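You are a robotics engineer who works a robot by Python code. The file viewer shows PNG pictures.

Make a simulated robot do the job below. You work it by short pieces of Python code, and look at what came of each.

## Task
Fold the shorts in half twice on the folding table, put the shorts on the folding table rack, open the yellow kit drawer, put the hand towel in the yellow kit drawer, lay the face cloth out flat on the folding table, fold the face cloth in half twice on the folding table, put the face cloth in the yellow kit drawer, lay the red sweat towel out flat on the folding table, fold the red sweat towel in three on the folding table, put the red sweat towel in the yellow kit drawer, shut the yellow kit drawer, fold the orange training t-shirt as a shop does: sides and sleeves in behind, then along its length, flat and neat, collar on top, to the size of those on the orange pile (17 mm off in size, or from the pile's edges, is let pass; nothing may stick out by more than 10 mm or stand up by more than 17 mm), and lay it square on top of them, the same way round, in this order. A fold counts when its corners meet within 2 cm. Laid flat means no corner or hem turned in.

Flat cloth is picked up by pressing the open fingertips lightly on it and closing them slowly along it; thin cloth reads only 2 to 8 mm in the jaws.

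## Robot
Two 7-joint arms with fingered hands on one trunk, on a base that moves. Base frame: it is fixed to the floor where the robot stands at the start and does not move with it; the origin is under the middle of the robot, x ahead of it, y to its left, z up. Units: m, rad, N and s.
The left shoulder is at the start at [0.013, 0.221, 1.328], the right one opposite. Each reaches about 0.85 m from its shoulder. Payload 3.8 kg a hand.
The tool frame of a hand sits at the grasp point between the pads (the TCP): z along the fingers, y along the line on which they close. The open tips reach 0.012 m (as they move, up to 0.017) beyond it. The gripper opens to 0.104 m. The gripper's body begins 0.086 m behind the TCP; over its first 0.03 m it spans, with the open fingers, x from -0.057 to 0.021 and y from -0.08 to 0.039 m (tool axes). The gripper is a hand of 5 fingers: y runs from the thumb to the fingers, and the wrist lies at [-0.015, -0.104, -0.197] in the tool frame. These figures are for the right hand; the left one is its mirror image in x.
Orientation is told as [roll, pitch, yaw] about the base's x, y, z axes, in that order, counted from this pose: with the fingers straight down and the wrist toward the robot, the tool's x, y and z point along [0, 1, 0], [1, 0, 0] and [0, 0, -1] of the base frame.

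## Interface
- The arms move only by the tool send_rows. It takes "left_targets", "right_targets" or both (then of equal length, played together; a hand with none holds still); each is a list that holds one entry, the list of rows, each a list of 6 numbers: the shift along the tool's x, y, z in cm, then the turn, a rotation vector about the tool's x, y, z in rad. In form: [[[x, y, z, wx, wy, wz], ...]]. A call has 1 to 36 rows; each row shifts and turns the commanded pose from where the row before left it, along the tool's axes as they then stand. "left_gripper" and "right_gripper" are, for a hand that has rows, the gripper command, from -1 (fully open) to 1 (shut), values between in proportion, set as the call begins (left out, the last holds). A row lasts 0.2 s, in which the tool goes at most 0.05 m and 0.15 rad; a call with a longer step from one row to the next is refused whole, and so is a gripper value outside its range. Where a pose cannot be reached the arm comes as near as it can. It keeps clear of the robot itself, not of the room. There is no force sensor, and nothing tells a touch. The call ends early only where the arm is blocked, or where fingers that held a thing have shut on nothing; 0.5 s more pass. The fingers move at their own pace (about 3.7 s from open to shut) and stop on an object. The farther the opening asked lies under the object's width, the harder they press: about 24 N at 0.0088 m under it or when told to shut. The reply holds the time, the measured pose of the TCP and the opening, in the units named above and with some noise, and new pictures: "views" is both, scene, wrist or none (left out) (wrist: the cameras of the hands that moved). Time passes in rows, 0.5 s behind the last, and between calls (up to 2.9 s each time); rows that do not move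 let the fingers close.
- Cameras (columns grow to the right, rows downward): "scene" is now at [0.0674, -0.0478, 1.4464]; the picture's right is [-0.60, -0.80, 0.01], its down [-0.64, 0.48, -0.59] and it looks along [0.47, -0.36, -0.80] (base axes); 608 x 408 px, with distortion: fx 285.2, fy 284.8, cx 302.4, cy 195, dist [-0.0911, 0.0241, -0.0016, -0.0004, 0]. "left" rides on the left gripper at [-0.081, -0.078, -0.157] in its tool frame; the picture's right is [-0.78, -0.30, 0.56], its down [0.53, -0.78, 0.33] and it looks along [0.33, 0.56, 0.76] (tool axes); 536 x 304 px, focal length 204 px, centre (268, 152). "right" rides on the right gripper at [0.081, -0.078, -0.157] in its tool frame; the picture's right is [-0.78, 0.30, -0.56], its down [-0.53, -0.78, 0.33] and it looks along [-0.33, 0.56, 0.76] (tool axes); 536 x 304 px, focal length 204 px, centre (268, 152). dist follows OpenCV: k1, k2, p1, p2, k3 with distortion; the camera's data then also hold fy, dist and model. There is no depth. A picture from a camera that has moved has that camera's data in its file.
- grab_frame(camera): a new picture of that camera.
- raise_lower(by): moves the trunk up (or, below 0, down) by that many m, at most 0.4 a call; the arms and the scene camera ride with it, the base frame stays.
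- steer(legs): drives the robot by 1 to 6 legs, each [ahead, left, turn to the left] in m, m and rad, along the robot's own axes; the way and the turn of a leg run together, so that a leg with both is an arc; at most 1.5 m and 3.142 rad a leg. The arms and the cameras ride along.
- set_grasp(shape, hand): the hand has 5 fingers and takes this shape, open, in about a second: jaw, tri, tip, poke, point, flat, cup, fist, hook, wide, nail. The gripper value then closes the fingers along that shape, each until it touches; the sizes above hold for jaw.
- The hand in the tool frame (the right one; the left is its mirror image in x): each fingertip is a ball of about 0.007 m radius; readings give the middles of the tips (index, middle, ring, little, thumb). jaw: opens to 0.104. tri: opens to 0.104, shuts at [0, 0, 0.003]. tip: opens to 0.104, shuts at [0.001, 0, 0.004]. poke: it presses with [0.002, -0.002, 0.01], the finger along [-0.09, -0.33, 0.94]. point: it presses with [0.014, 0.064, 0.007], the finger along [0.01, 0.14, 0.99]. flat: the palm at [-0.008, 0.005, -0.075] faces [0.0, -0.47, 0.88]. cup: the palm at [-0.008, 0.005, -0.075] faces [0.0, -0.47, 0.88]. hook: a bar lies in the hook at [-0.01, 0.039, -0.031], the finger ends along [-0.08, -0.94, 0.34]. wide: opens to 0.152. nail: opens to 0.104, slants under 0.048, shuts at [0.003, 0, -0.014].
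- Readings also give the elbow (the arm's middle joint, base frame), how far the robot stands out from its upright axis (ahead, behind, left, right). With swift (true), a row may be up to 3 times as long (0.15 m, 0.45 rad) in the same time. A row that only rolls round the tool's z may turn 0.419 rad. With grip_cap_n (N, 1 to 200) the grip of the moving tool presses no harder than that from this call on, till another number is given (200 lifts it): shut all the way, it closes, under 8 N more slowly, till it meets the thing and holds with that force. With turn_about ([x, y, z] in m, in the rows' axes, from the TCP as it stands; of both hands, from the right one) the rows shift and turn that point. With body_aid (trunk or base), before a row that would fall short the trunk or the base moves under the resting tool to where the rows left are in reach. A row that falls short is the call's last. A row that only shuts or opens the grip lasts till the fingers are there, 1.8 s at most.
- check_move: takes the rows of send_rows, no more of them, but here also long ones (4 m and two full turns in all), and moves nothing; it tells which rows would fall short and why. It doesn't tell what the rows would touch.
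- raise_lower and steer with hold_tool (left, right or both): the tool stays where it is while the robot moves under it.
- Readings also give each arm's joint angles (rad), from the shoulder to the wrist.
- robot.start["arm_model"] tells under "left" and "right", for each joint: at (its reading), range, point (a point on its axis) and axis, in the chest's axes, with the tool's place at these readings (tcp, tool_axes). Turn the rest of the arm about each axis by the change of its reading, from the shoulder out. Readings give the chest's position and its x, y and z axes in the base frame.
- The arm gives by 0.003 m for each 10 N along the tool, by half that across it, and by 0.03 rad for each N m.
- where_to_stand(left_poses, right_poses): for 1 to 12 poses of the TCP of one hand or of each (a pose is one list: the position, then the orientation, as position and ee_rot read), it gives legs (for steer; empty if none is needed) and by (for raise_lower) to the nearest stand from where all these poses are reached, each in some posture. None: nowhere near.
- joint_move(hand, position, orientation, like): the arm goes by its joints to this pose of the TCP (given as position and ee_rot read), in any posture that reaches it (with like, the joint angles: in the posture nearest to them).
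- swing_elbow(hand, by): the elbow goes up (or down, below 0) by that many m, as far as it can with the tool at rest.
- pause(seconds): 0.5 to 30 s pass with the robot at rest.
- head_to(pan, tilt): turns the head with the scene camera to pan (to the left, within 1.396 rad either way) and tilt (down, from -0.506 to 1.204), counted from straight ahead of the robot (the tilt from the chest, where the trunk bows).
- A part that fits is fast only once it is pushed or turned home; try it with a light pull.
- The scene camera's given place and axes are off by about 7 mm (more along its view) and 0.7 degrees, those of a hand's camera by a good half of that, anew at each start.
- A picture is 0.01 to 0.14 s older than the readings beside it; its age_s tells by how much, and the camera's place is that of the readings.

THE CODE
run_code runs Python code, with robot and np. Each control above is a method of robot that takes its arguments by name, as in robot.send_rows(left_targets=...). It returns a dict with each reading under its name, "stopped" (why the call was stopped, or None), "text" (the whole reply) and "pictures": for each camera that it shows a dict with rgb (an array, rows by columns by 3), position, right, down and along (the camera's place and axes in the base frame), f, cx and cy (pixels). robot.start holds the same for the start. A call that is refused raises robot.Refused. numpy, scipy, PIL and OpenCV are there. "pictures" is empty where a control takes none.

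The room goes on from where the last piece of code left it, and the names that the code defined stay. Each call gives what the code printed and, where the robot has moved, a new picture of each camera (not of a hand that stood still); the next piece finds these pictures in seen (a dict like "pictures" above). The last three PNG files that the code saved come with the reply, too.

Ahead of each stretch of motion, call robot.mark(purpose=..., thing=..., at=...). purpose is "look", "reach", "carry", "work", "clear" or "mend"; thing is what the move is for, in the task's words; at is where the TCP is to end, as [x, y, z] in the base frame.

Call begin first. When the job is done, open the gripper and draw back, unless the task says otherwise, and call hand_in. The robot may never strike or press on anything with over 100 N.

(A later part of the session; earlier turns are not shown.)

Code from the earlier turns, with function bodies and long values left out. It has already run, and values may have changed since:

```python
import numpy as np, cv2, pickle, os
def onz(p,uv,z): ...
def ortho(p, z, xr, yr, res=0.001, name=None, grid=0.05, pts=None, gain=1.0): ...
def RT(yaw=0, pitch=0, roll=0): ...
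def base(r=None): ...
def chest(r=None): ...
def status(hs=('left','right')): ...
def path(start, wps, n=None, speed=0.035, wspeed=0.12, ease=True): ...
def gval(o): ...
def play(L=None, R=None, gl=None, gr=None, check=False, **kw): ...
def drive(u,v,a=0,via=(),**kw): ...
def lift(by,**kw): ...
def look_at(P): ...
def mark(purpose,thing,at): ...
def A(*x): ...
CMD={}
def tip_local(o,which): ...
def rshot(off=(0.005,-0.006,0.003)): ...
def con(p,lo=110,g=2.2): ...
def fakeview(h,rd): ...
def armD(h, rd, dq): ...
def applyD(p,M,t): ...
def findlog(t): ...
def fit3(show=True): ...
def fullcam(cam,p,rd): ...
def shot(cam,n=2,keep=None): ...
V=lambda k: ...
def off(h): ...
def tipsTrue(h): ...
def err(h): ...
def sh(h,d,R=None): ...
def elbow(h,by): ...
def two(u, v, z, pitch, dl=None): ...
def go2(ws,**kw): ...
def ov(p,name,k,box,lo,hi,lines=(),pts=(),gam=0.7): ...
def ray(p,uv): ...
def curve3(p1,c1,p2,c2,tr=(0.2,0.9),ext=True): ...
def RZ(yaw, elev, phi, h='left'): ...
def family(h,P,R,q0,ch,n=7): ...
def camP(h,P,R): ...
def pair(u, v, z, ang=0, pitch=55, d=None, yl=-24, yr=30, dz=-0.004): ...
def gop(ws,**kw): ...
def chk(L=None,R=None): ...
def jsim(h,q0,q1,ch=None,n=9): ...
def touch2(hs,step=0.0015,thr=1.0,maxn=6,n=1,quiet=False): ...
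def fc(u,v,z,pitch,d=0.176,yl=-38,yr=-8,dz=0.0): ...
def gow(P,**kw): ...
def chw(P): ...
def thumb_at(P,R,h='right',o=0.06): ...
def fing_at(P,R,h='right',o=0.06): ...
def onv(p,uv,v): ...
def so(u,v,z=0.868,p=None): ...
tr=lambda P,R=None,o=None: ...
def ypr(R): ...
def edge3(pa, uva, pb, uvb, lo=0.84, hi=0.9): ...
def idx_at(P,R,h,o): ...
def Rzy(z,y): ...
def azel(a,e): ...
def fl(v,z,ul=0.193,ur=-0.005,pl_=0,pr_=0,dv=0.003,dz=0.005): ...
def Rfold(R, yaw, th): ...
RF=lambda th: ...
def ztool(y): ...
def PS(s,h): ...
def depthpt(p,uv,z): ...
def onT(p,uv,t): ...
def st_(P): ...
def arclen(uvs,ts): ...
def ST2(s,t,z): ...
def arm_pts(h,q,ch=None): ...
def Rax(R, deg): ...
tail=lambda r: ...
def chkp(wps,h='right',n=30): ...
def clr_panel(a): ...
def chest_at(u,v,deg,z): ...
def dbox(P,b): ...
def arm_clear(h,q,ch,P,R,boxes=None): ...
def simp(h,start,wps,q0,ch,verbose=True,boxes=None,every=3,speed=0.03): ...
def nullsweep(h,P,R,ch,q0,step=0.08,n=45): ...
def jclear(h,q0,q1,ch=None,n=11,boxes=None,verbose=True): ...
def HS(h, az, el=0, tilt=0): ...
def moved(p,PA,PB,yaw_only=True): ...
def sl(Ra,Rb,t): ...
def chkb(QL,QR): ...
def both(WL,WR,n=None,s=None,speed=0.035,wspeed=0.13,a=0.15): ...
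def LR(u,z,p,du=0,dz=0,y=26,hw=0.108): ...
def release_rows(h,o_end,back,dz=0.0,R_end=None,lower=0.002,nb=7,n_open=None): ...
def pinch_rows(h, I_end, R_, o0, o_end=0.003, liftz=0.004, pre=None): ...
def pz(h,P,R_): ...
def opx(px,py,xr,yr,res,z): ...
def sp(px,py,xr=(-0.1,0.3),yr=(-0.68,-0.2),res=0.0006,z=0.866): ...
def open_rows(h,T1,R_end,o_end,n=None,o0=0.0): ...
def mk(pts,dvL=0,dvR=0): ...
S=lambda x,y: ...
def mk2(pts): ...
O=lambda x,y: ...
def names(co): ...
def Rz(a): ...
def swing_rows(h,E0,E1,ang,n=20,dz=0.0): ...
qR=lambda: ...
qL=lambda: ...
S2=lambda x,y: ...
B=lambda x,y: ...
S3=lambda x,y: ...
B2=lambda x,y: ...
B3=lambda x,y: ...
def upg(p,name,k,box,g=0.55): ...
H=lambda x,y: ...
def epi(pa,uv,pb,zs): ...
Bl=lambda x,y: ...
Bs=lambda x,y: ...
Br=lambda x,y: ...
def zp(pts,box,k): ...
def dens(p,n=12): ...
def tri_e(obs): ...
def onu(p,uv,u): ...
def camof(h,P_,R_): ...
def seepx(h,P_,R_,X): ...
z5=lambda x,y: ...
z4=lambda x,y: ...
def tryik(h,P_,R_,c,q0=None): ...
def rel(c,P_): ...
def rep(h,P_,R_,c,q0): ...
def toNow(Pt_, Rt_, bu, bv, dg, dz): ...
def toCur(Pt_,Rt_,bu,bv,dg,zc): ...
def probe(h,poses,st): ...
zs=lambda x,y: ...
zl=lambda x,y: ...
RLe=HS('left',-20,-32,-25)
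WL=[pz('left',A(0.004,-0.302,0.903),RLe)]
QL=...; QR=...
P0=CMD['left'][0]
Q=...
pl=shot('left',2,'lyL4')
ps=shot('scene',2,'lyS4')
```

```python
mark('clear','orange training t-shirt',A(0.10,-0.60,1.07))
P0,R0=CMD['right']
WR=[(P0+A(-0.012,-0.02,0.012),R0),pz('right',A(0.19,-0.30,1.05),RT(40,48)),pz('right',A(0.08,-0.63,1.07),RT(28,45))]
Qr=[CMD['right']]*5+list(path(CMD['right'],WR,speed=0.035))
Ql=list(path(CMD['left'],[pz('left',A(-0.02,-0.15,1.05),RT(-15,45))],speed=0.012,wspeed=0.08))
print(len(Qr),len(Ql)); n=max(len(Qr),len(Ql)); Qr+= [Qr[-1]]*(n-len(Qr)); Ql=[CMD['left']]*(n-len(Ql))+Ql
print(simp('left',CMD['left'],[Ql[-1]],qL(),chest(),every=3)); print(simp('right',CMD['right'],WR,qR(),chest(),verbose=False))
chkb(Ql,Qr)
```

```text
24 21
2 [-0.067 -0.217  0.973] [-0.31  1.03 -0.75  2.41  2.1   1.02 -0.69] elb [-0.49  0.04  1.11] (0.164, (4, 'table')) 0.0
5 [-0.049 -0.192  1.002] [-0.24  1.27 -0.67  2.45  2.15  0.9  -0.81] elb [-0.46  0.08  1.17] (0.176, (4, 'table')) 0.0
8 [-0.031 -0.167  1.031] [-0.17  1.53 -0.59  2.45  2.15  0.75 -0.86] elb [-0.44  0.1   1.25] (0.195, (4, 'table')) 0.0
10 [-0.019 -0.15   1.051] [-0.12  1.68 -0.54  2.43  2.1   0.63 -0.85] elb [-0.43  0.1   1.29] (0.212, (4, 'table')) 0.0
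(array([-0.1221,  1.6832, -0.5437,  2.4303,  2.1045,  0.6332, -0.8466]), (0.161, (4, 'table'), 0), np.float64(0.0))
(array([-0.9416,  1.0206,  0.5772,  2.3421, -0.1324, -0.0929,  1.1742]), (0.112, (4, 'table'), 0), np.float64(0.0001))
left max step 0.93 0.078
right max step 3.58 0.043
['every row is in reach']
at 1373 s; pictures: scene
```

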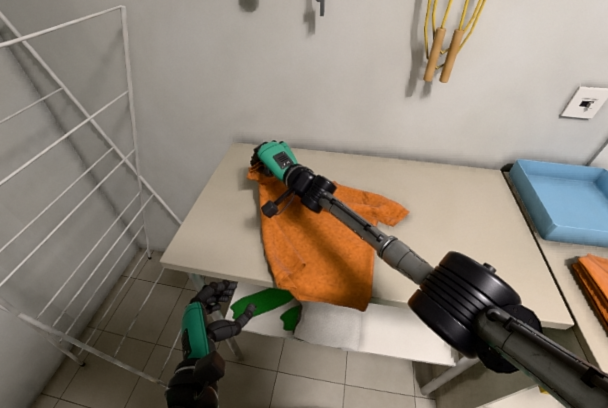

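```python
for WL in ([pz('left',A(0.03,-0.21,1.01),HS('left',-42,-8,75)),pz('left',A(0.13,-0.20,1.04),RT(-28,55))],
           [pz('left',A(0.05,-0.20,1.01),HS('left',-35,-10,70)),pz('left',A(0.15,-0.17,1.05),RT(-25,55))]):
    print(simp('left',CMD['left'],WL,qL(),chest(),every=2))
WR=[(P0+A(-0.012,-0.02,0.012),R0),pz('right',A(0.20,-0.31,1.05),RT(40,50)),pz('right',A(0.15,-0.62,1.07),RT(25,52))]
print(simp('right',CMD['right'],WR,qR(),chest(),every=3))
```

```text
1 [-0.076 -0.235  0.955] [-0.34  0.9  -0.81  2.29  1.84  1.02 -0.39] elb [-0.5   0.01  1.09] (0.154, (4, 'table')) 0.0
3 [-0.061 -0.229  0.967] [-0.28  0.96 -0.82  2.2   1.63  0.96 -0.26] elb [-0.49  0.02  1.1 ] (0.142, (4, 'table')) 0.0
5 [-0.04  -0.223  0.979] [-0.18  0.99 -0.83  2.09  1.4   0.91 -0.11] elb [-0.47  0.03  1.1 ] (0.126, (4, 'table')) 0.0
7 [-0.015 -0.218  0.991] [-0.04  1.   -0.87  1.96  1.16  0.89  0.06] elb [-0.44  0.04  1.1 ] (0.11, (4, 'table')) 0.0
9 [ 0.012 -0.213  1.003] [ 0.14  0.99 -0.92  1.81  0.92  0.92  0.24] elb [-0.41  0.04  1.1 ] (0.099, (4, 'table')) 0.0
11 [ 0.042 -0.208  1.015] [ 0.28  1.   -0.94  1.74  0.79  0.85  0.3 ] elb [-0.39  0.05  1.11] (0.098, (4, 'table')) 0.0
13 [ 0.083 -0.204  1.028] [ 0.35  1.03 -0.88  1.82  0.86  0.51  0.18] elb [-0.38  0.05  1.12] (0.127, (4, 'table')) 0.0
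15 [ 0.131 -0.2    1.041] [ 0.45  0.95 -0.79  1.83  0.91  0.13  0.04] elb [-0.36  0.05  1.12] (0.165, (4, 'table')) 0.0001
(array([ 0.4455,  0.9548, -0.7864,  1.8329,  0.9128,  0.1336,  0.0428]), (0.092, (4, 'table'), 10), np.float64(0.0001))
1 [-0.067 -0.236  0.955] [-0.32  0.87 -0.81  2.28  1.88  1.02 -0.43] elb [-0.5   0.01  1.08] (0.147, (4, 'table')) 0.0
3 [-0.043 -0.229  0.967] [-0.24  0.91 -0.81  2.18  1.69  0.94 -0.33] elb [-0.48  0.02  1.09] (0.13, (4, 'table')) 0.0
5 [-0.016 -0.22   0.98 ] [-0.13  0.94 -0.82  2.07  1.48  0.88 -0.2 ] elb [-0.46  0.03  1.09] (0.113, (4, 'table')) 0.0
7 [ 0.014 -0.211  0.994] [ 0.02  0.96 -0.85  1.93  1.25  0.85 -0.03] elb [-0.43  0.03  1.09] (0.101, (4, 'table')) 0.0
9 [ 0.047 -0.201  1.009] [ 0.2   0.95 -0.91  1.77  1.    0.86  0.16] elb [-0.4   0.04  1.1 ] (0.093, (4, 'table')) 0.0
11 [ 0.084 -0.19   1.025] [ 0.31  1.   -0.88  1.8   1.02  0.62  0.09] elb [-0.39  0.05  1.11] (0.114, (4, 'table')) 0.0
13 [ 0.128 -0.177  1.042] [ 0.44  1.   -0.83  1.8   1.05  0.31  0.  ] elb [-0.36  0.05  1.13] (0.152, (4, 'table')) 0.0
14 [ 0.151 -0.17   1.051] [ 0.53  0.98 -0.83  1.78  1.05  0.15 -0.03] elb [-0.35  0.05  1.13] (0.175, (4, 'table')) 0.0
(array([ 0.529 ,  0.9814, -0.8298,  1.7772,  1.047 ,  0.1464, -0.0296]), (0.093, (4, 'table'), 9), np.float64(0.0))
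2 [ 0.222 -0.239  1.008] [ 0.68  0.28 -0.88  1.35 -0.11 -0.14  0.77] elb [-0.14 -0.65  1.06] (0.143, (1, 'table')) 0.0
5 [ 0.198 -0.31   1.046] [ 0.54  0.47 -0.78  1.72 -0.12 -0.34  0.79] elb [-0.17 -0.71  1.05] (0.161, (1, 'table')) 0.0
8 [ 0.18  -0.388  1.055] [ 0.36  0.65 -0.63  1.93 -0.13 -0.36  0.84] elb [-0.21 -0.77  1.06] (0.183, (1, 'table')) 0.0
11 [ 0.164 -0.47   1.062] [ 0.12  0.82 -0.4   2.08 -0.16 -0.32  0.93] elb [-0.25 -0.82  1.07] (0.198, (4, 'table')) 0.0
14 [ 0.152 -0.558  1.065] [-0.21  0.92 -0.07  2.15 -0.17 -0.21  1.02] elb [-0.31 -0.86  1.1 ] (0.2, (4, 'table')) 0.0
16 [ 0.148 -0.62   1.066] [-0.42  0.93  0.17  2.14 -0.15 -0.1   1.06] elb [-0.34 -0.87  1.11] (0.199, (4, 'table')) 0.0
(array([-0.4211,  0.9307,  0.1746,  2.1357, -0.1527, -0.0975,  1.0581]), (0.112, (4, 'table'), 0), np.float64(0.0001))
at 1373 s; pictures: none, as the robot has not moved
```

```python
mark('clear','orange training t-shirt',A(0.15,-0.62,1.07))
Qr=[CMD['right']]*5+list(path(CMD['right'],WR,speed=0.035))
WL=[pz('left',A(0.0,-0.20,1.01),HS('left',-42,-8,75)),pz('left',A(0.11,-0.16,1.05),RT(-24,50))]
Ql=list(path(CMD['left'],WL,speed=0.03,wspeed=0.11))
n=max(len(Qr),len(Ql)+6); Qr+= [Qr[-1]]*(n-len(Qr)); Ql=[CMD['left']]*(n-len(Ql))+Ql
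print(n,min(np.linalg.norm(a[0]-b[0]) for a,b in zip(Ql,Qr)))
if chkb(Ql,Qr): r=play(L=Ql,R=Qr,gr=gval(0.035))
look_at(A(0.17,-0.35,0.86))
status()
pl=shot('left',2,'lyL5'); ps=shot('scene',2,'lyS5'); pr=shot('right',2,'lyR5')
ortho(ps,0.866,(-0.10,0.50),(-0.65,-0.05),0.0006,'a.png',0.05)
```

```text
29 0.2944227046414633
left max step 2.19 0.106
right max step 3.55 0.041
['every row is in reach']
t 1380.6 base [-0.3908 -0.4124  0.1745] chest [-0.4115 -0.4171  1.2798] trunk [-0.351, 0.106] out [0.58, 0.38, 0.54, 0.53]
  left [ 0.1103 -0.1585  1.0506] err [-0.4476  1.3641 -0.1182] mm [-0.002 -0.005 -0.001] open 0.0336 q [0.237, 1.009, -0.511, 1.948, 1.147, -0.028, -0.182] elb [-0.3927  0.0537  1.1202]
  right [ 0.1476 -0.62    1.0659] err [-0.4422  0.052  -0.1743] mm [-0.002  0.003 -0.001] open 0.0354 q [-0.419, 0.918, 0.182, 2.142, 0.0, -0.103, 0.899] elb [-0.3425 -0.8682  1.1103]
at 1381 s; pictures: scene, right, left, a.png
```

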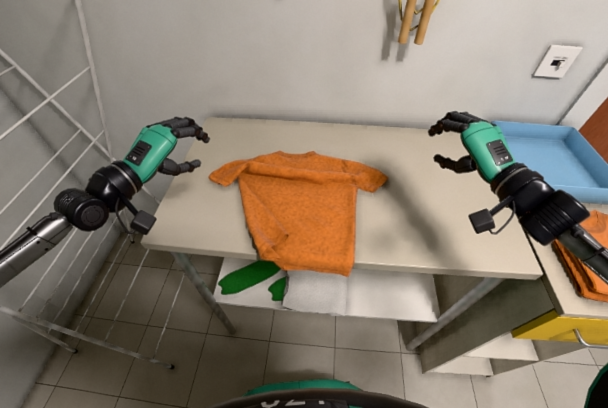

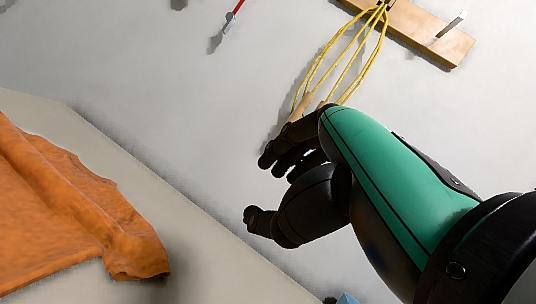

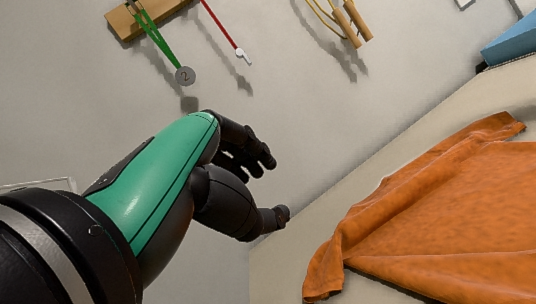

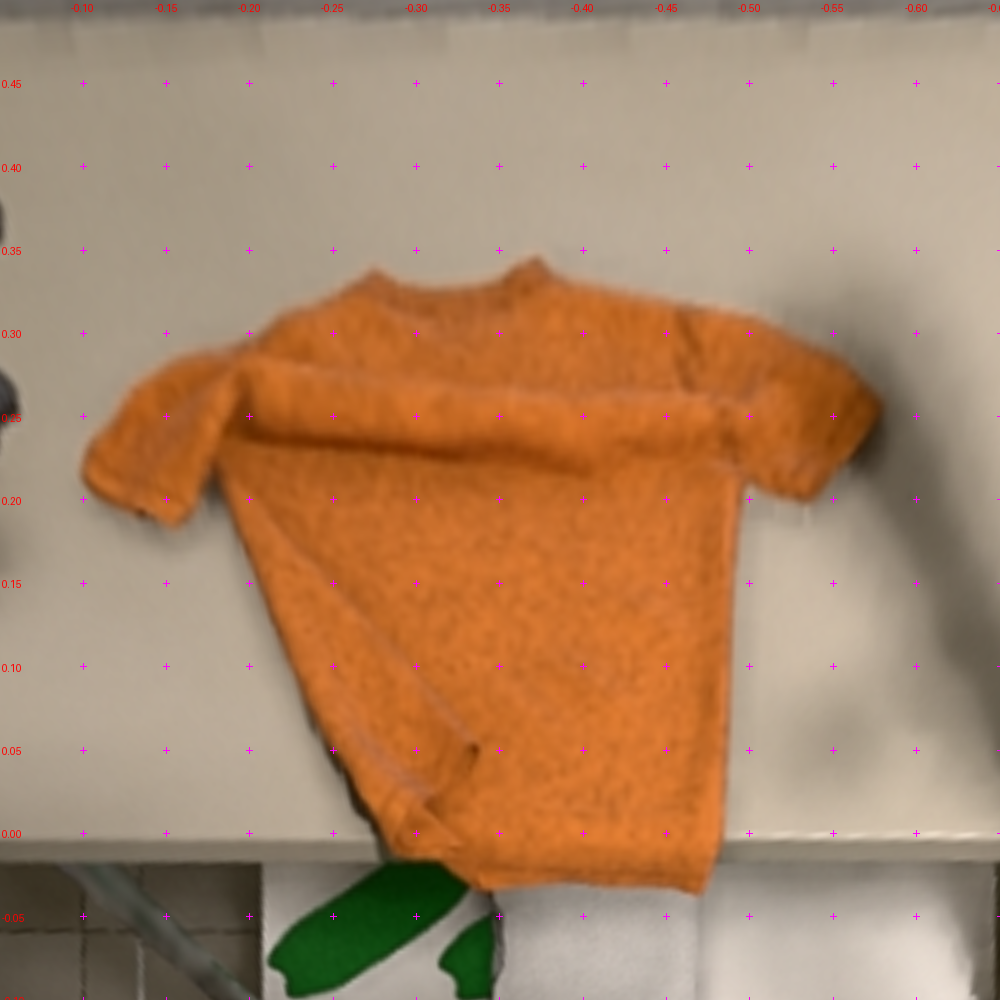

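```python
upg(ps,'a.png',6,(195,135,400,290),0.8); upg(pl,'b.png',5,(290,100,536,304),0.8); upg(pr,'c.png',6,(0,100,190,304),0.7)
```

```text
at 1381 s; pictures: a.png, b.png, c.png
```

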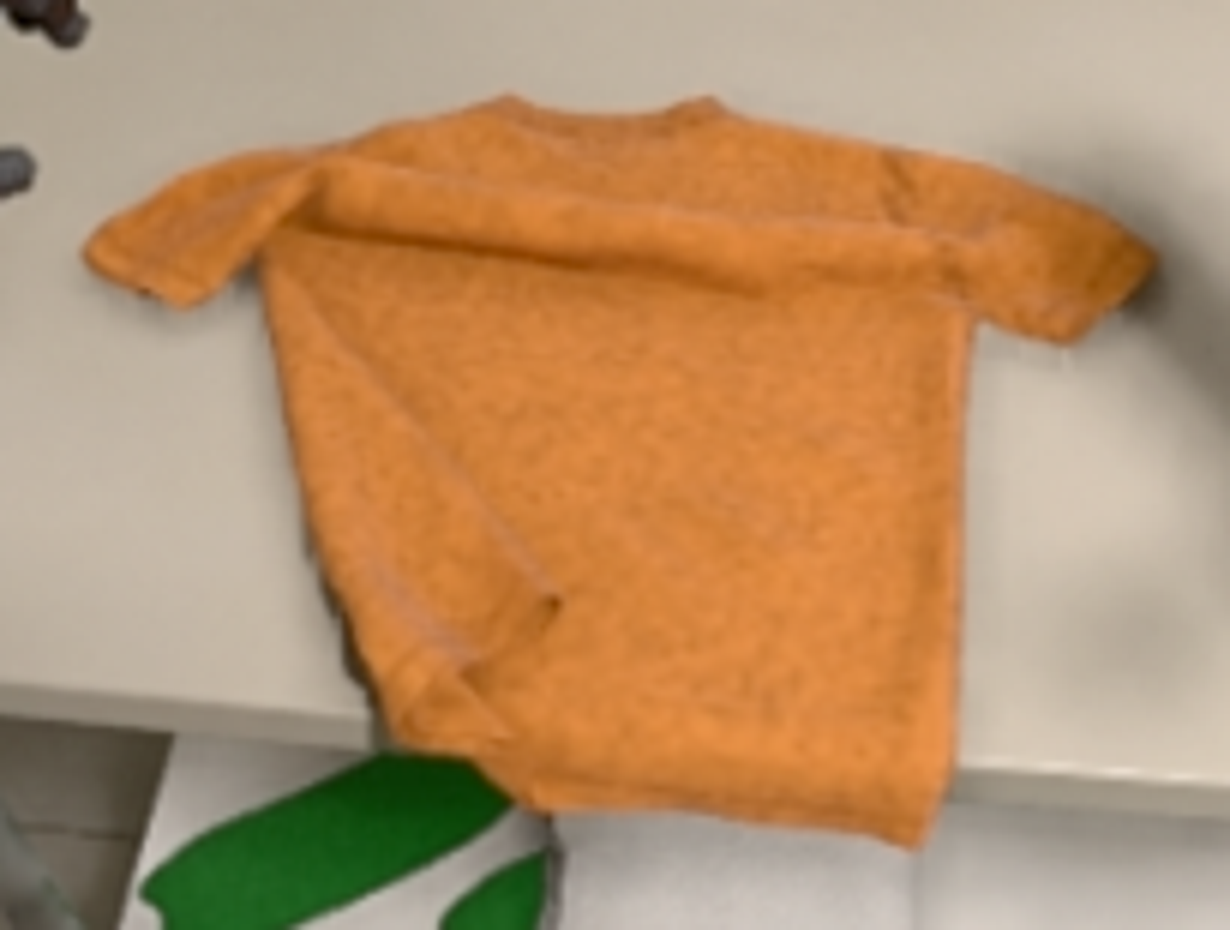

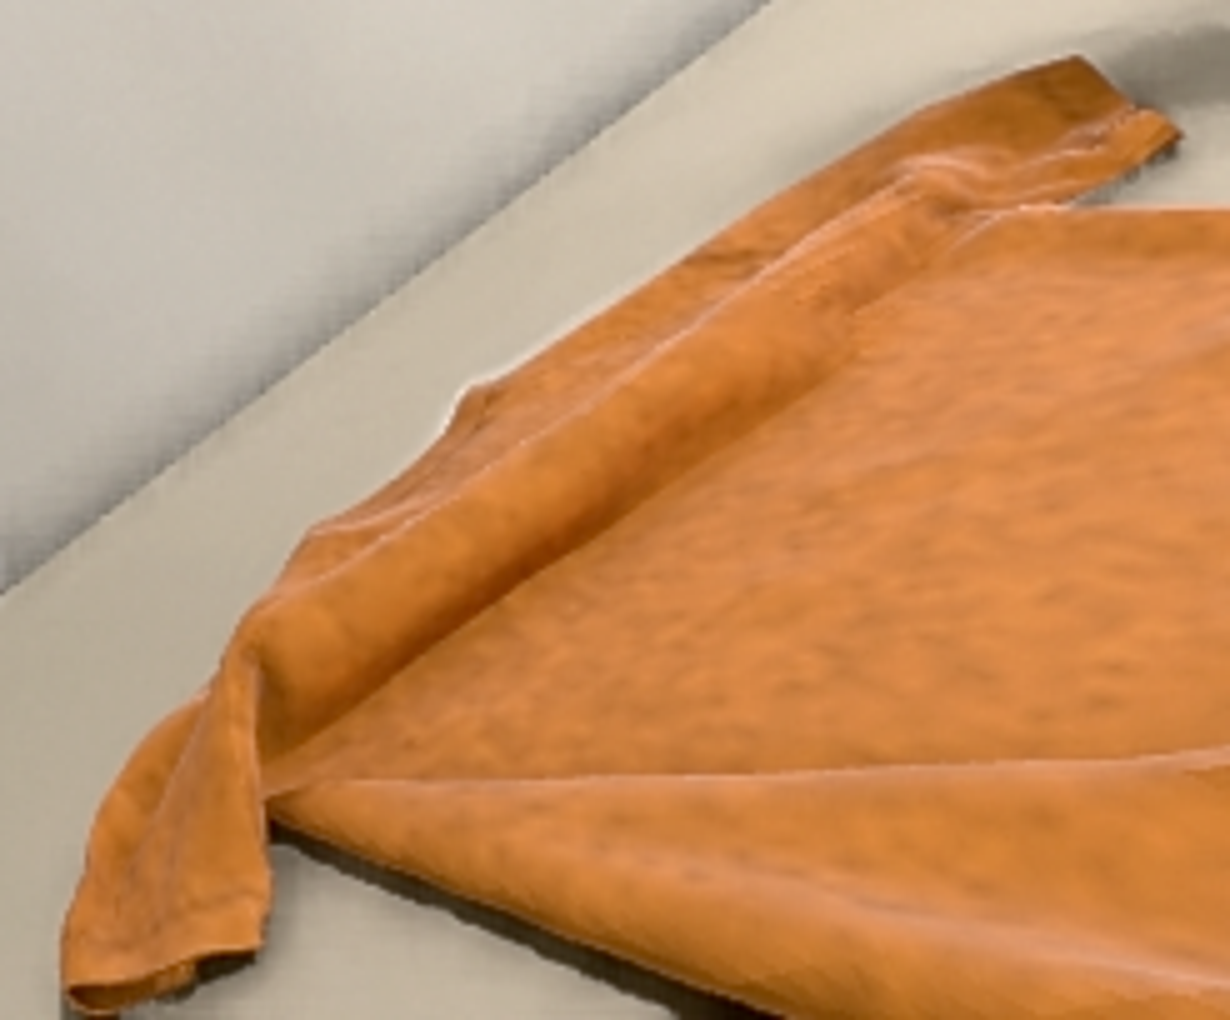

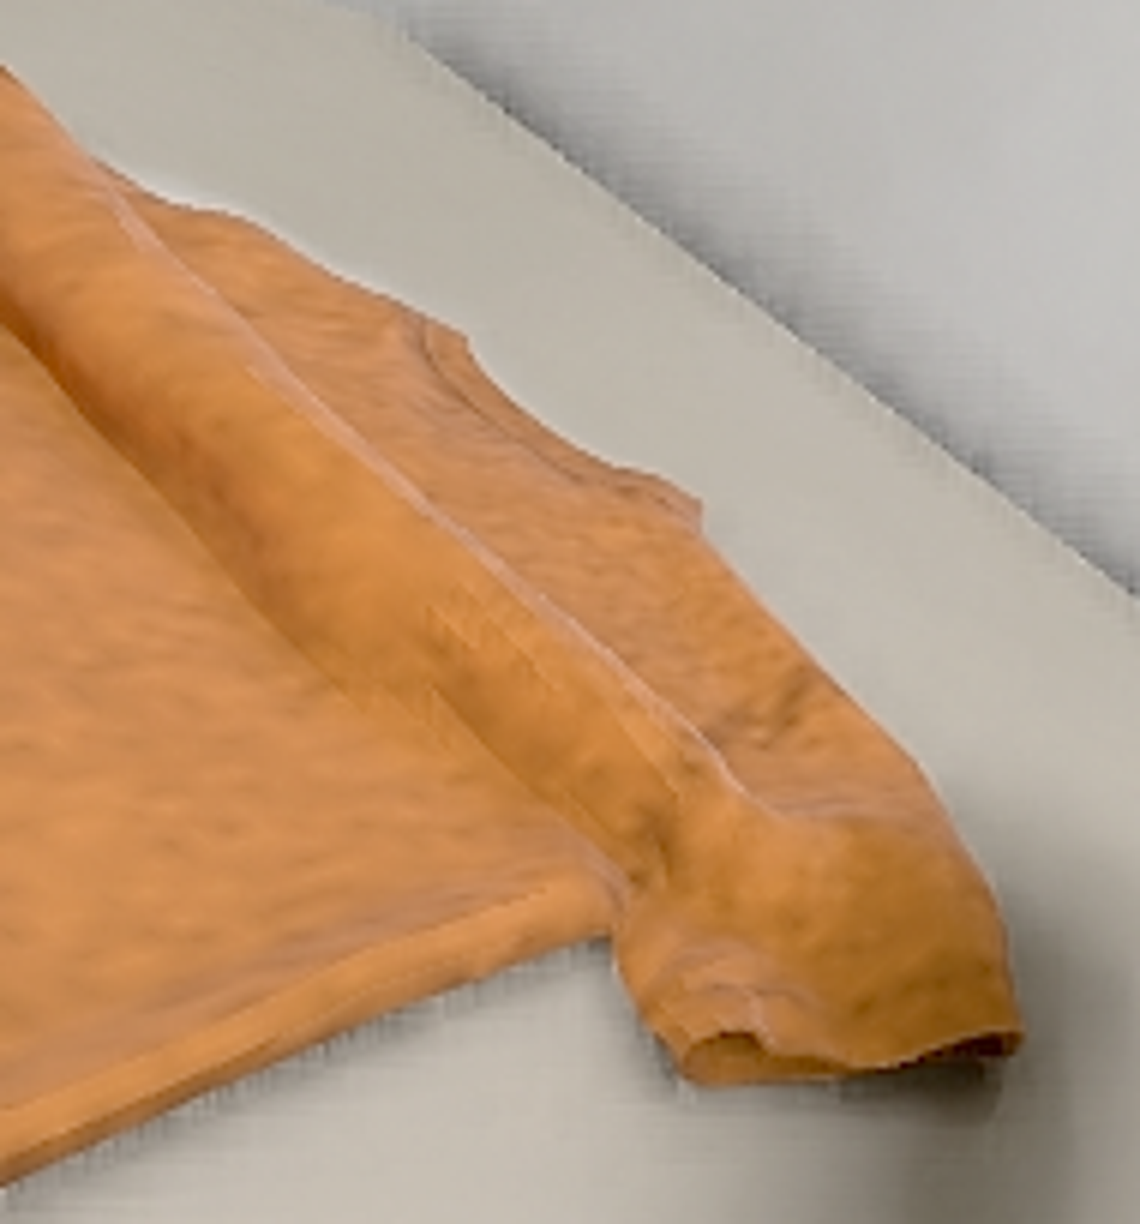

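```python
l4=V('lyL4'); s4=V('lyS4')
upg(l4,'a.png',14,(295,180,370,275),0.7); upg(ps,'b.png',20,(245,220,305,280),0.7)
for q_ in [(55,345),(168,367),(100,320),(128,245),(0,305)]: print(q_,np.round(onz(ps,q_,0.0),3))
```

```text
(55, 345) [-0.134  0.79   0.   ]
(168, 367) [-0.148  0.212  0.   ]
(100, 320) [0.005 0.632 0.   ]
(128, 245) [0.432 0.693 0.   ]
(0, 305) [0.005 1.212 0.   ]
at 1381 s; pictures: a.png, b.png
```

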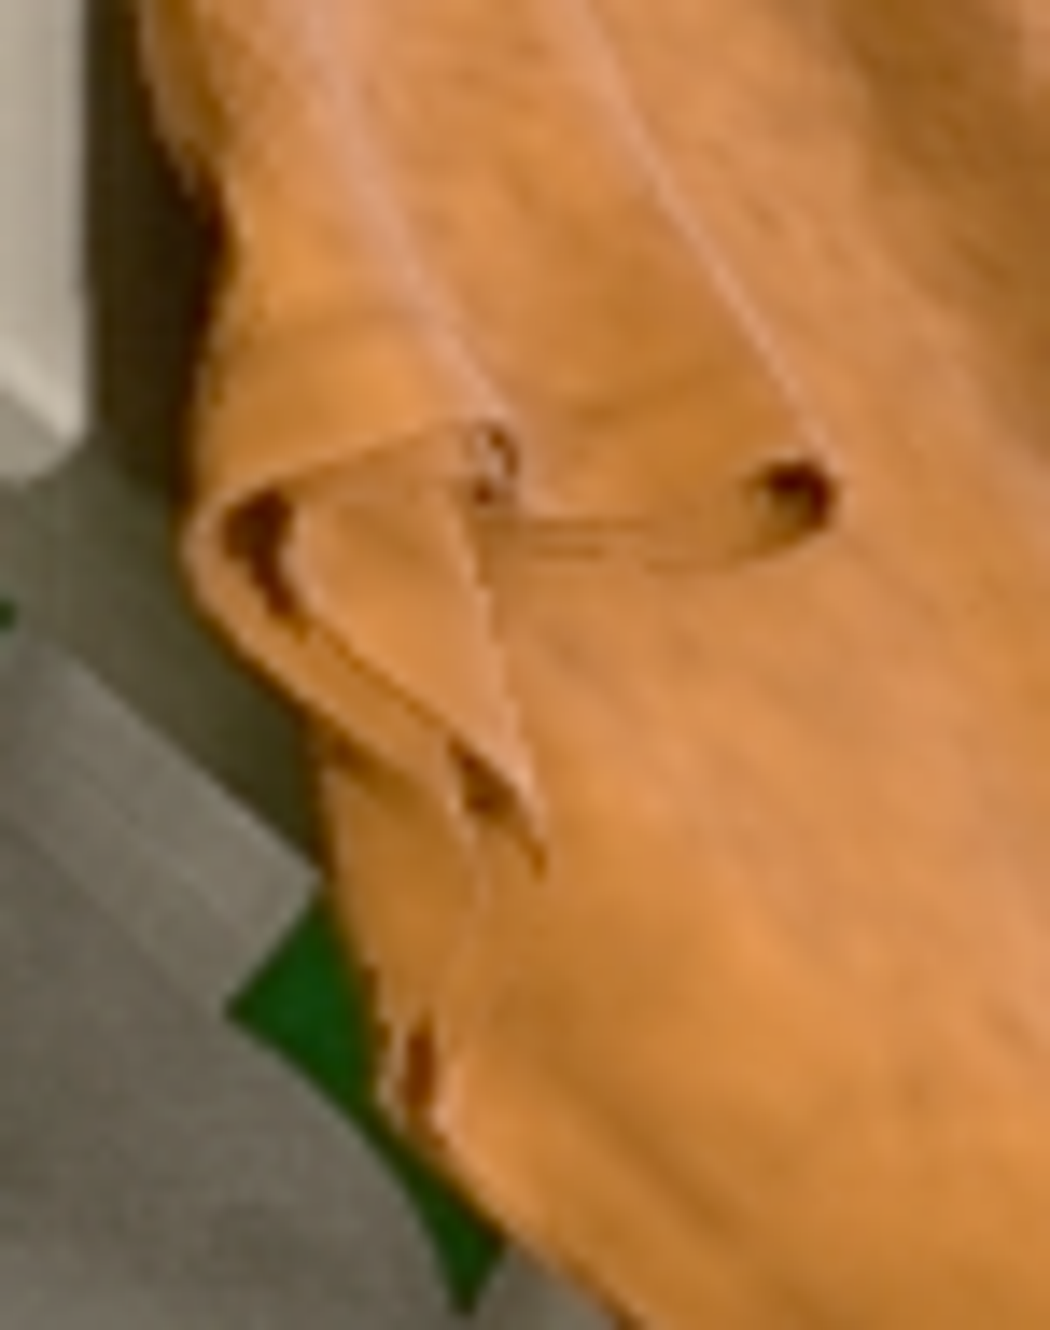

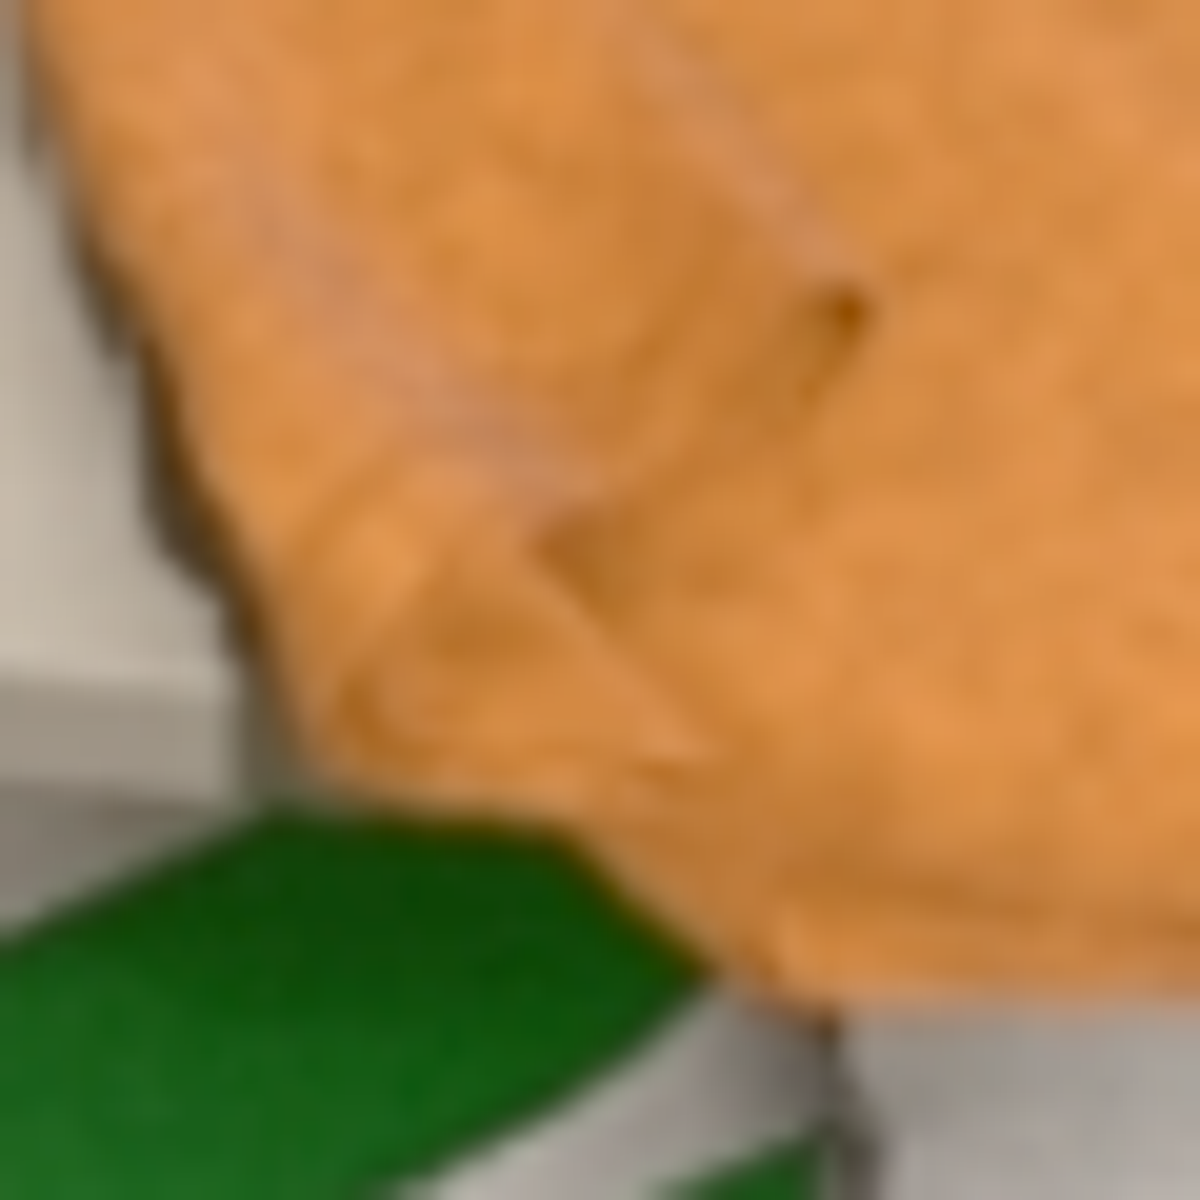

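```python
print(np.round([tip_local(o_,'t') for o_ in (0,0.02,0.035,0.06)],4), np.round([tip_local(o_,'f') for o_ in (0,0.02,0.035,0.06)],4))
c=chest_at(-0.335,-0.335,0,1.21)
for p_ in (8,18):
    print(rep('left',(0.352,-0.25,0.868),RT(-16,p_),c,[0.8,0.5,-0.7,1.4,0.3,-0.5,0.6]))
    print(rep('right',(0.345,-0.425,0.868),RT(16,p_),c,[0.8,0.5,-0.7,1.4,0.3,-0.5,0.6]))
    print(np.round(camof('left',A(0.352,-0.25,0.868),RT(-16,p_))['position'],3),np.round(camof('right',A(0.345,-0.425,0.868),RT(16,p_))['position'],3))
```

```text
[[ 0.     -0.008   0.0025]
 [ 0.     -0.018   0.0025]
 [ 0.     -0.0255  0.0025]
 [ 0.     -0.038   0.0025]] [[0.     0.008  0.004 ]
 [0.     0.018  0.004 ]
 [0.     0.0255 0.004 ]
 [0.     0.038  0.004 ]]
[1.05, 0.33, -0.97, 1.08, 0.63, -0.85, 0.39] e0.000 elb[0.29, 0.29, -0.13] wr[0.58, 0.14, -0.11] cl0.049
[1.03, 0.36, -0.97, 1.14, 0.62, -0.86, 0.4] e0.000 elb[0.29, -0.3, -0.13] wr[0.58, -0.14, -0.11] cl0.049
[ 0.234 -0.301  1.013] [ 0.227 -0.374  1.013]
[0.92, 0.38, -0.9, 1.22, 0.43, -0.71, 0.49] e0.000 elb[0.27, 0.31, -0.15] wr[0.56, 0.14, -0.14] cl0.042
[0.9, 0.41, -0.9, 1.27, 0.43, -0.72, 0.5] e0.000 elb[0.27, -0.32, -0.16] wr[0.55, -0.15, -0.14] cl0.042
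[ 0.212 -0.294  0.993] [ 0.205 -0.381  0.993]
at 1381 s; pictures: none, as the robot has not moved
```

```python
st=(-0.335,-0.335,0,1.21)
RLs,RRs=RT(-22,6),RT(22,6)
PLs_,PRs_=A(0.290,-0.250,0.935),A(0.295,-0.430,0.935)
def toCurLevel(Pt_,Rt_,bu,bv,dg,zc):
    b=base(); M=Rz(b[2]-np.radians(dg)); c=chest_at(bu,bv,dg,zc); c0=chest()
    P_=M@(A(*Pt_)-A(bu,bv,0))+A(b[0],b[1],0)+A(0,0,c0[0][2]-zc); return P_,M@Rt_
WL=[pz('left',*toCurLevel(PLs_,RLs,*st))]; WR=[pz('right',*toCurLevel(PRs_,RRs,*st))]
print(WL[0][0],WR[0][0])
print(simp('left',CMD['left'],WL,qL(),chest(),every=3)); print(simp('right',CMD['right'],WR,qR(),chest(),every=3))
QL,QR=both(WL,WR,n=12); chkb(QL,QR)
```

```text
[ 0.2103 -0.2205  1.0066] [ 0.2452 -0.3982  1.0025]
2 [ 0.153 -0.186  1.032] [ 0.37  0.56 -0.35  1.86  0.71 -0.75 -0.02] elb [-0.33 -0.03  1.05] (0.193, (4, 'table')) 0.0001
5 [ 0.196 -0.212  1.013] [ 0.69  0.36 -0.51  1.57  0.54 -1.13  0.12] elb [-0.24 -0.07  1.07] (0.191, (4, 'table')) 0.0
6 [ 0.21  -0.22   1.007] [ 0.8   0.28 -0.55  1.42  0.52 -1.21  0.13] elb [-0.21 -0.09  1.09] (0.189, (4, 'table')) 0.0
(array([ 0.7979,  0.2803, -0.5538,  1.4189,  0.5162, -1.2112,  0.1333]), (0.189, (4, 'table'), 6), np.float64(0.0001))
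2 [ 0.18  -0.546  1.045] [ 0.25  1.13 -0.47  2.07  0.25 -0.45  0.87] elb [-0.24 -0.87  1.15] (0.2, (4, 'table')) 0.0
5 [ 0.213 -0.472  1.024] [ 0.75  0.87 -0.84  1.83  0.61 -0.79  0.55] elb [-0.15 -0.81  1.14] (0.195, (4, 'table')) 0.0001
8 [ 0.245 -0.398  1.003] [ 1.03  0.51 -0.97  1.4   0.79 -1.03  0.35] elb [-0.08 -0.71  1.15] (0.185, (4, 'table')) 0.0
(array([ 1.0265,  0.5106, -0.972 ,  1.3985,  0.7861, -1.0254,  0.3504]), (0.185, (4, 'table'), 8), np.float64(0.0001))
left max step 1.22 0.078
right max step 2.45 0.08
['every row is in reach']
at 1381 s; pictures: scene
```

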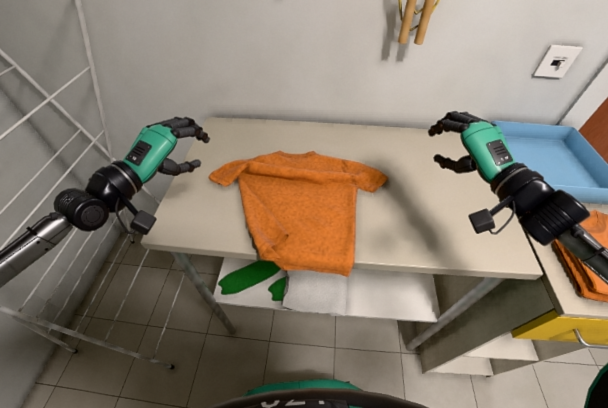

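```python
mark('reach','orange training t-shirt (shoulders)',A(0.295,-0.34,0.93))
r=play(L=QL,R=QR,gl=gval(0.004),gr=gval(0.004))
drive(-0.335,-0.335,0)
lift(-0.07)
look_at(A(0.17,-0.335,0.86))
status()
ps=shot('scene',2,'smS0'); pl=shot('left',2,'smL0'); pr=shot('right',2,'smR0')
ortho(ps,0.866,(-0.10,0.50),(-0.65,-0.05),0.0006,'a.png',0.05)
```

```text
t 1387.6 base [-0.3365 -0.3354  0.0055] chest [-0.3402 -0.336   1.2092] trunk [-0.28, 0.176] out [0.68, 0.37, 0.36, 0.4]
  left [ 0.2908 -0.2487  0.936 ] err [ 0.1325  0.1801 -1.9   ] mm [0.001 0.002 0.   ] open 0.0036 q [0.784, 0.264, -0.492, 1.506, 0.473, -1.26, 0.117] elb [-0.0963 -0.0521  1.005 ]
  right [ 0.2942 -0.43    0.9326] err [-0.0986  0.017  -1.1   ] mm [0.    0.002 0.002] open 0.0042 q [0.876, 0.394, -0.667, 1.484, 0.604, -1.183, 0.223] elb [-0.087  -0.6523  1.0288]
at 1388 s; pictures: scene, right, left, a.png
```

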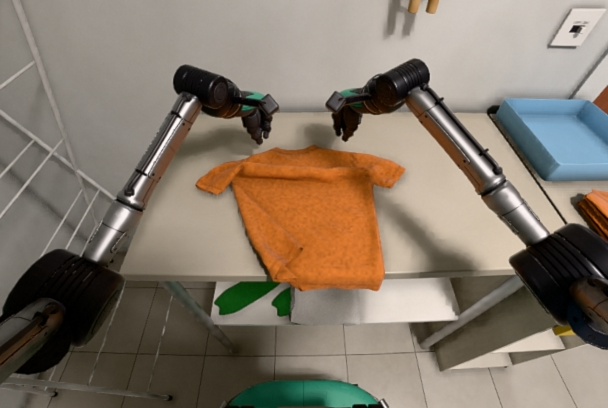

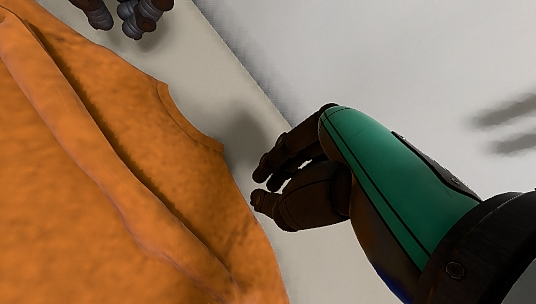

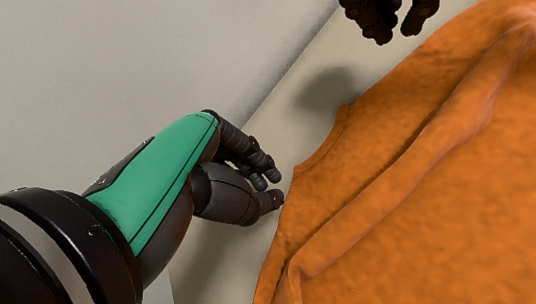

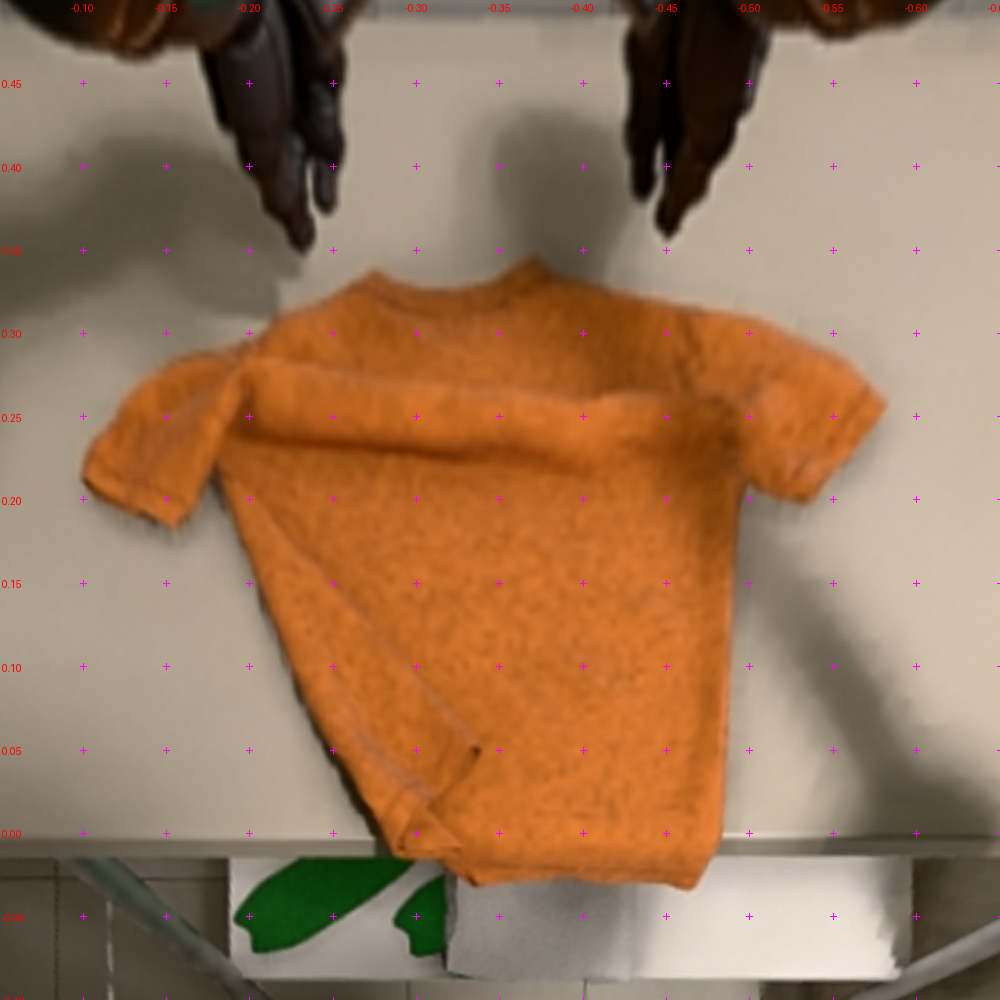

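```python
ortho(pl,0.864,(0.15,0.40),(-0.62,-0.17),0.0004,'a.png',0.025); ortho(pr,0.864,(0.15,0.40),(-0.55,-0.10),0.0004,'b.png',0.025)
```

```text
at 1388 s; pictures: a.png, b.png
```

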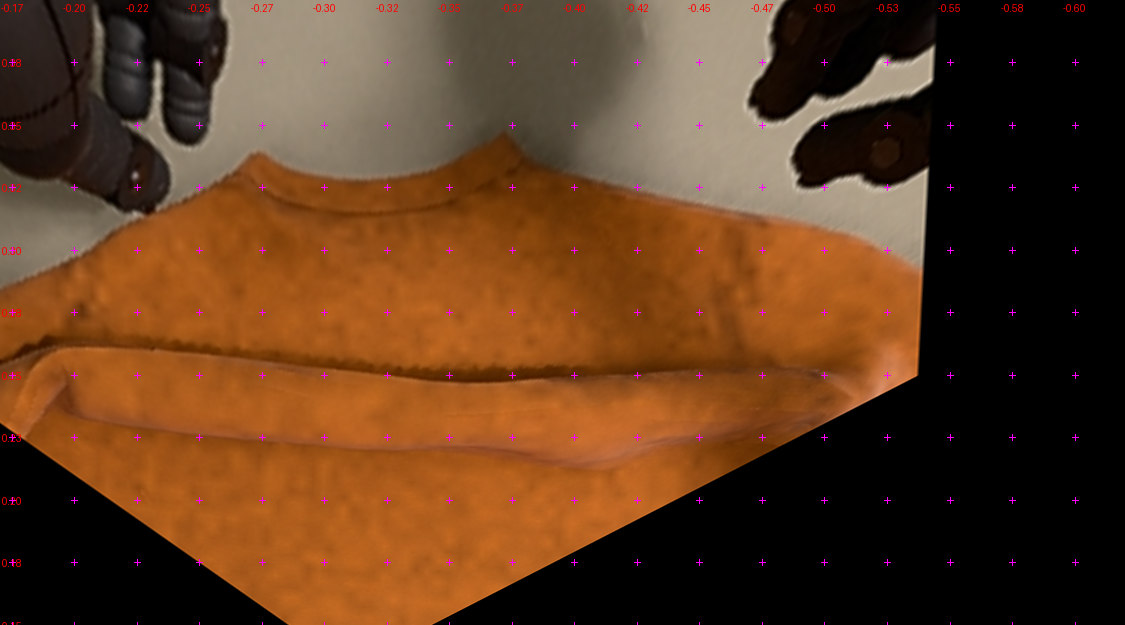

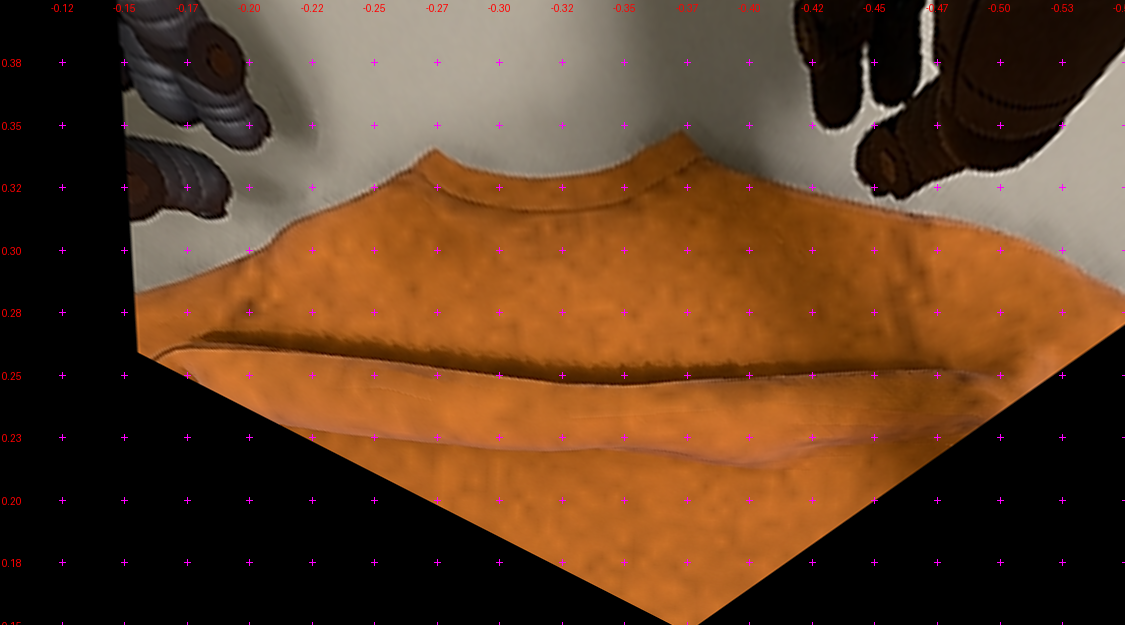

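```python
mark('work','orange training t-shirt (smooth the shoulders)',A(0.29,-0.34,0.875))
QL,QR=both([pz('left',A(0.289,-0.250,0.8785),RLs)],[pz('right',A(0.291,-0.430,0.8785),RRs)],n=7)
r=play(L=QL,R=QR)
print(err('left'),err('right'))
print(touch2(['left','right'],step=0.0015,thr=0.7,maxn=7))
print(np.round(tipsTrue('left'),4)); print(np.round(tipsTrue('right'),4))
```

```text
[ 0.4 -0.1 -1.8] [-0.3  0.1 -1.5]
[('l', np.float64(0.8786), np.float64(-1.5)), ('r', np.float64(0.8737), np.float64(-1.2))]
[('l', np.float64(0.8771), np.float64(-1.3)), ('r', np.float64(0.8722), np.float64(-1.0))]
[('l', np.float64(0.8756), np.float64(-1.0)), ('r', np.float64(0.8707), np.float64(-0.6))]
True
[[ 0.2952 -0.2589  0.8697]
 [ 0.3015 -0.2432  0.8707]
 [ 0.308  -0.2281  0.8739]
 [ 0.3134 -0.2138  0.8863]
 [ 0.2807 -0.2469  0.8701]]
[[ 0.2974 -0.4212  0.8706]
 [ 0.3035 -0.4367  0.8706]
 [ 0.31   -0.4515  0.8747]
 [ 0.3173 -0.465   0.8867]
 [ 0.282  -0.4334  0.8698]]
at 1391 s; pictures: scene, right, left
```

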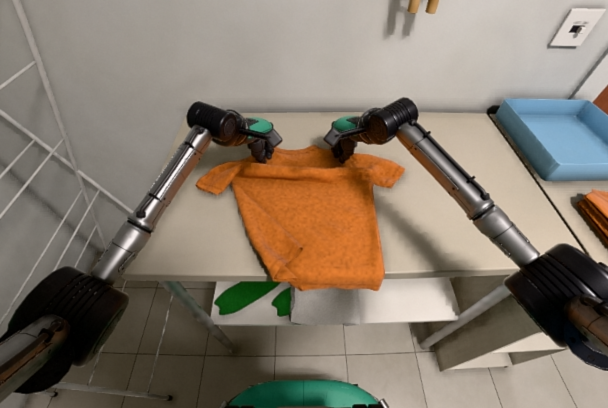

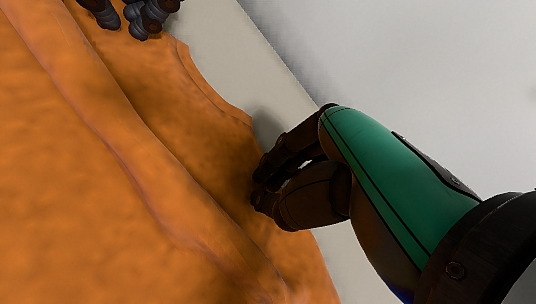

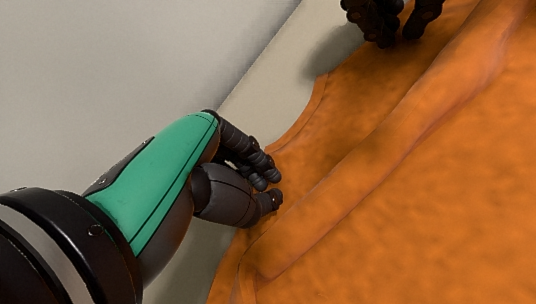

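```python
mark('work','orange training t-shirt (smooth the shoulders)',A(0.34,-0.34,0.873))
PL0,PR0=CMD['left'][0],CMD['right'][0]
QL,QR=both([(PL0+A(0.003,0,-0.001),RLs),(PL0+A(0.058,0.0,-0.001),RLs)],[(PR0+A(0.002,0,-0.001),RRs),(PR0+A(0.040,-0.001,-0.001),RRs)],n=12)
r=play(L=QL,R=QR)
print(err('left'),err('right'))
ps=shot('scene',2,'smS1'); pl=shot('left',2,'smL1'); pr=shot('right',2,'smR1')
ortho(ps,0.866,(-0.10,0.50),(-0.65,-0.05),0.0006,'a.png',0.05)
```

```text
[-0.3  0.3 -0.4] [-1.3 -0.2  0. ]
at 1394 s; pictures: scene, right, left, a.png
```

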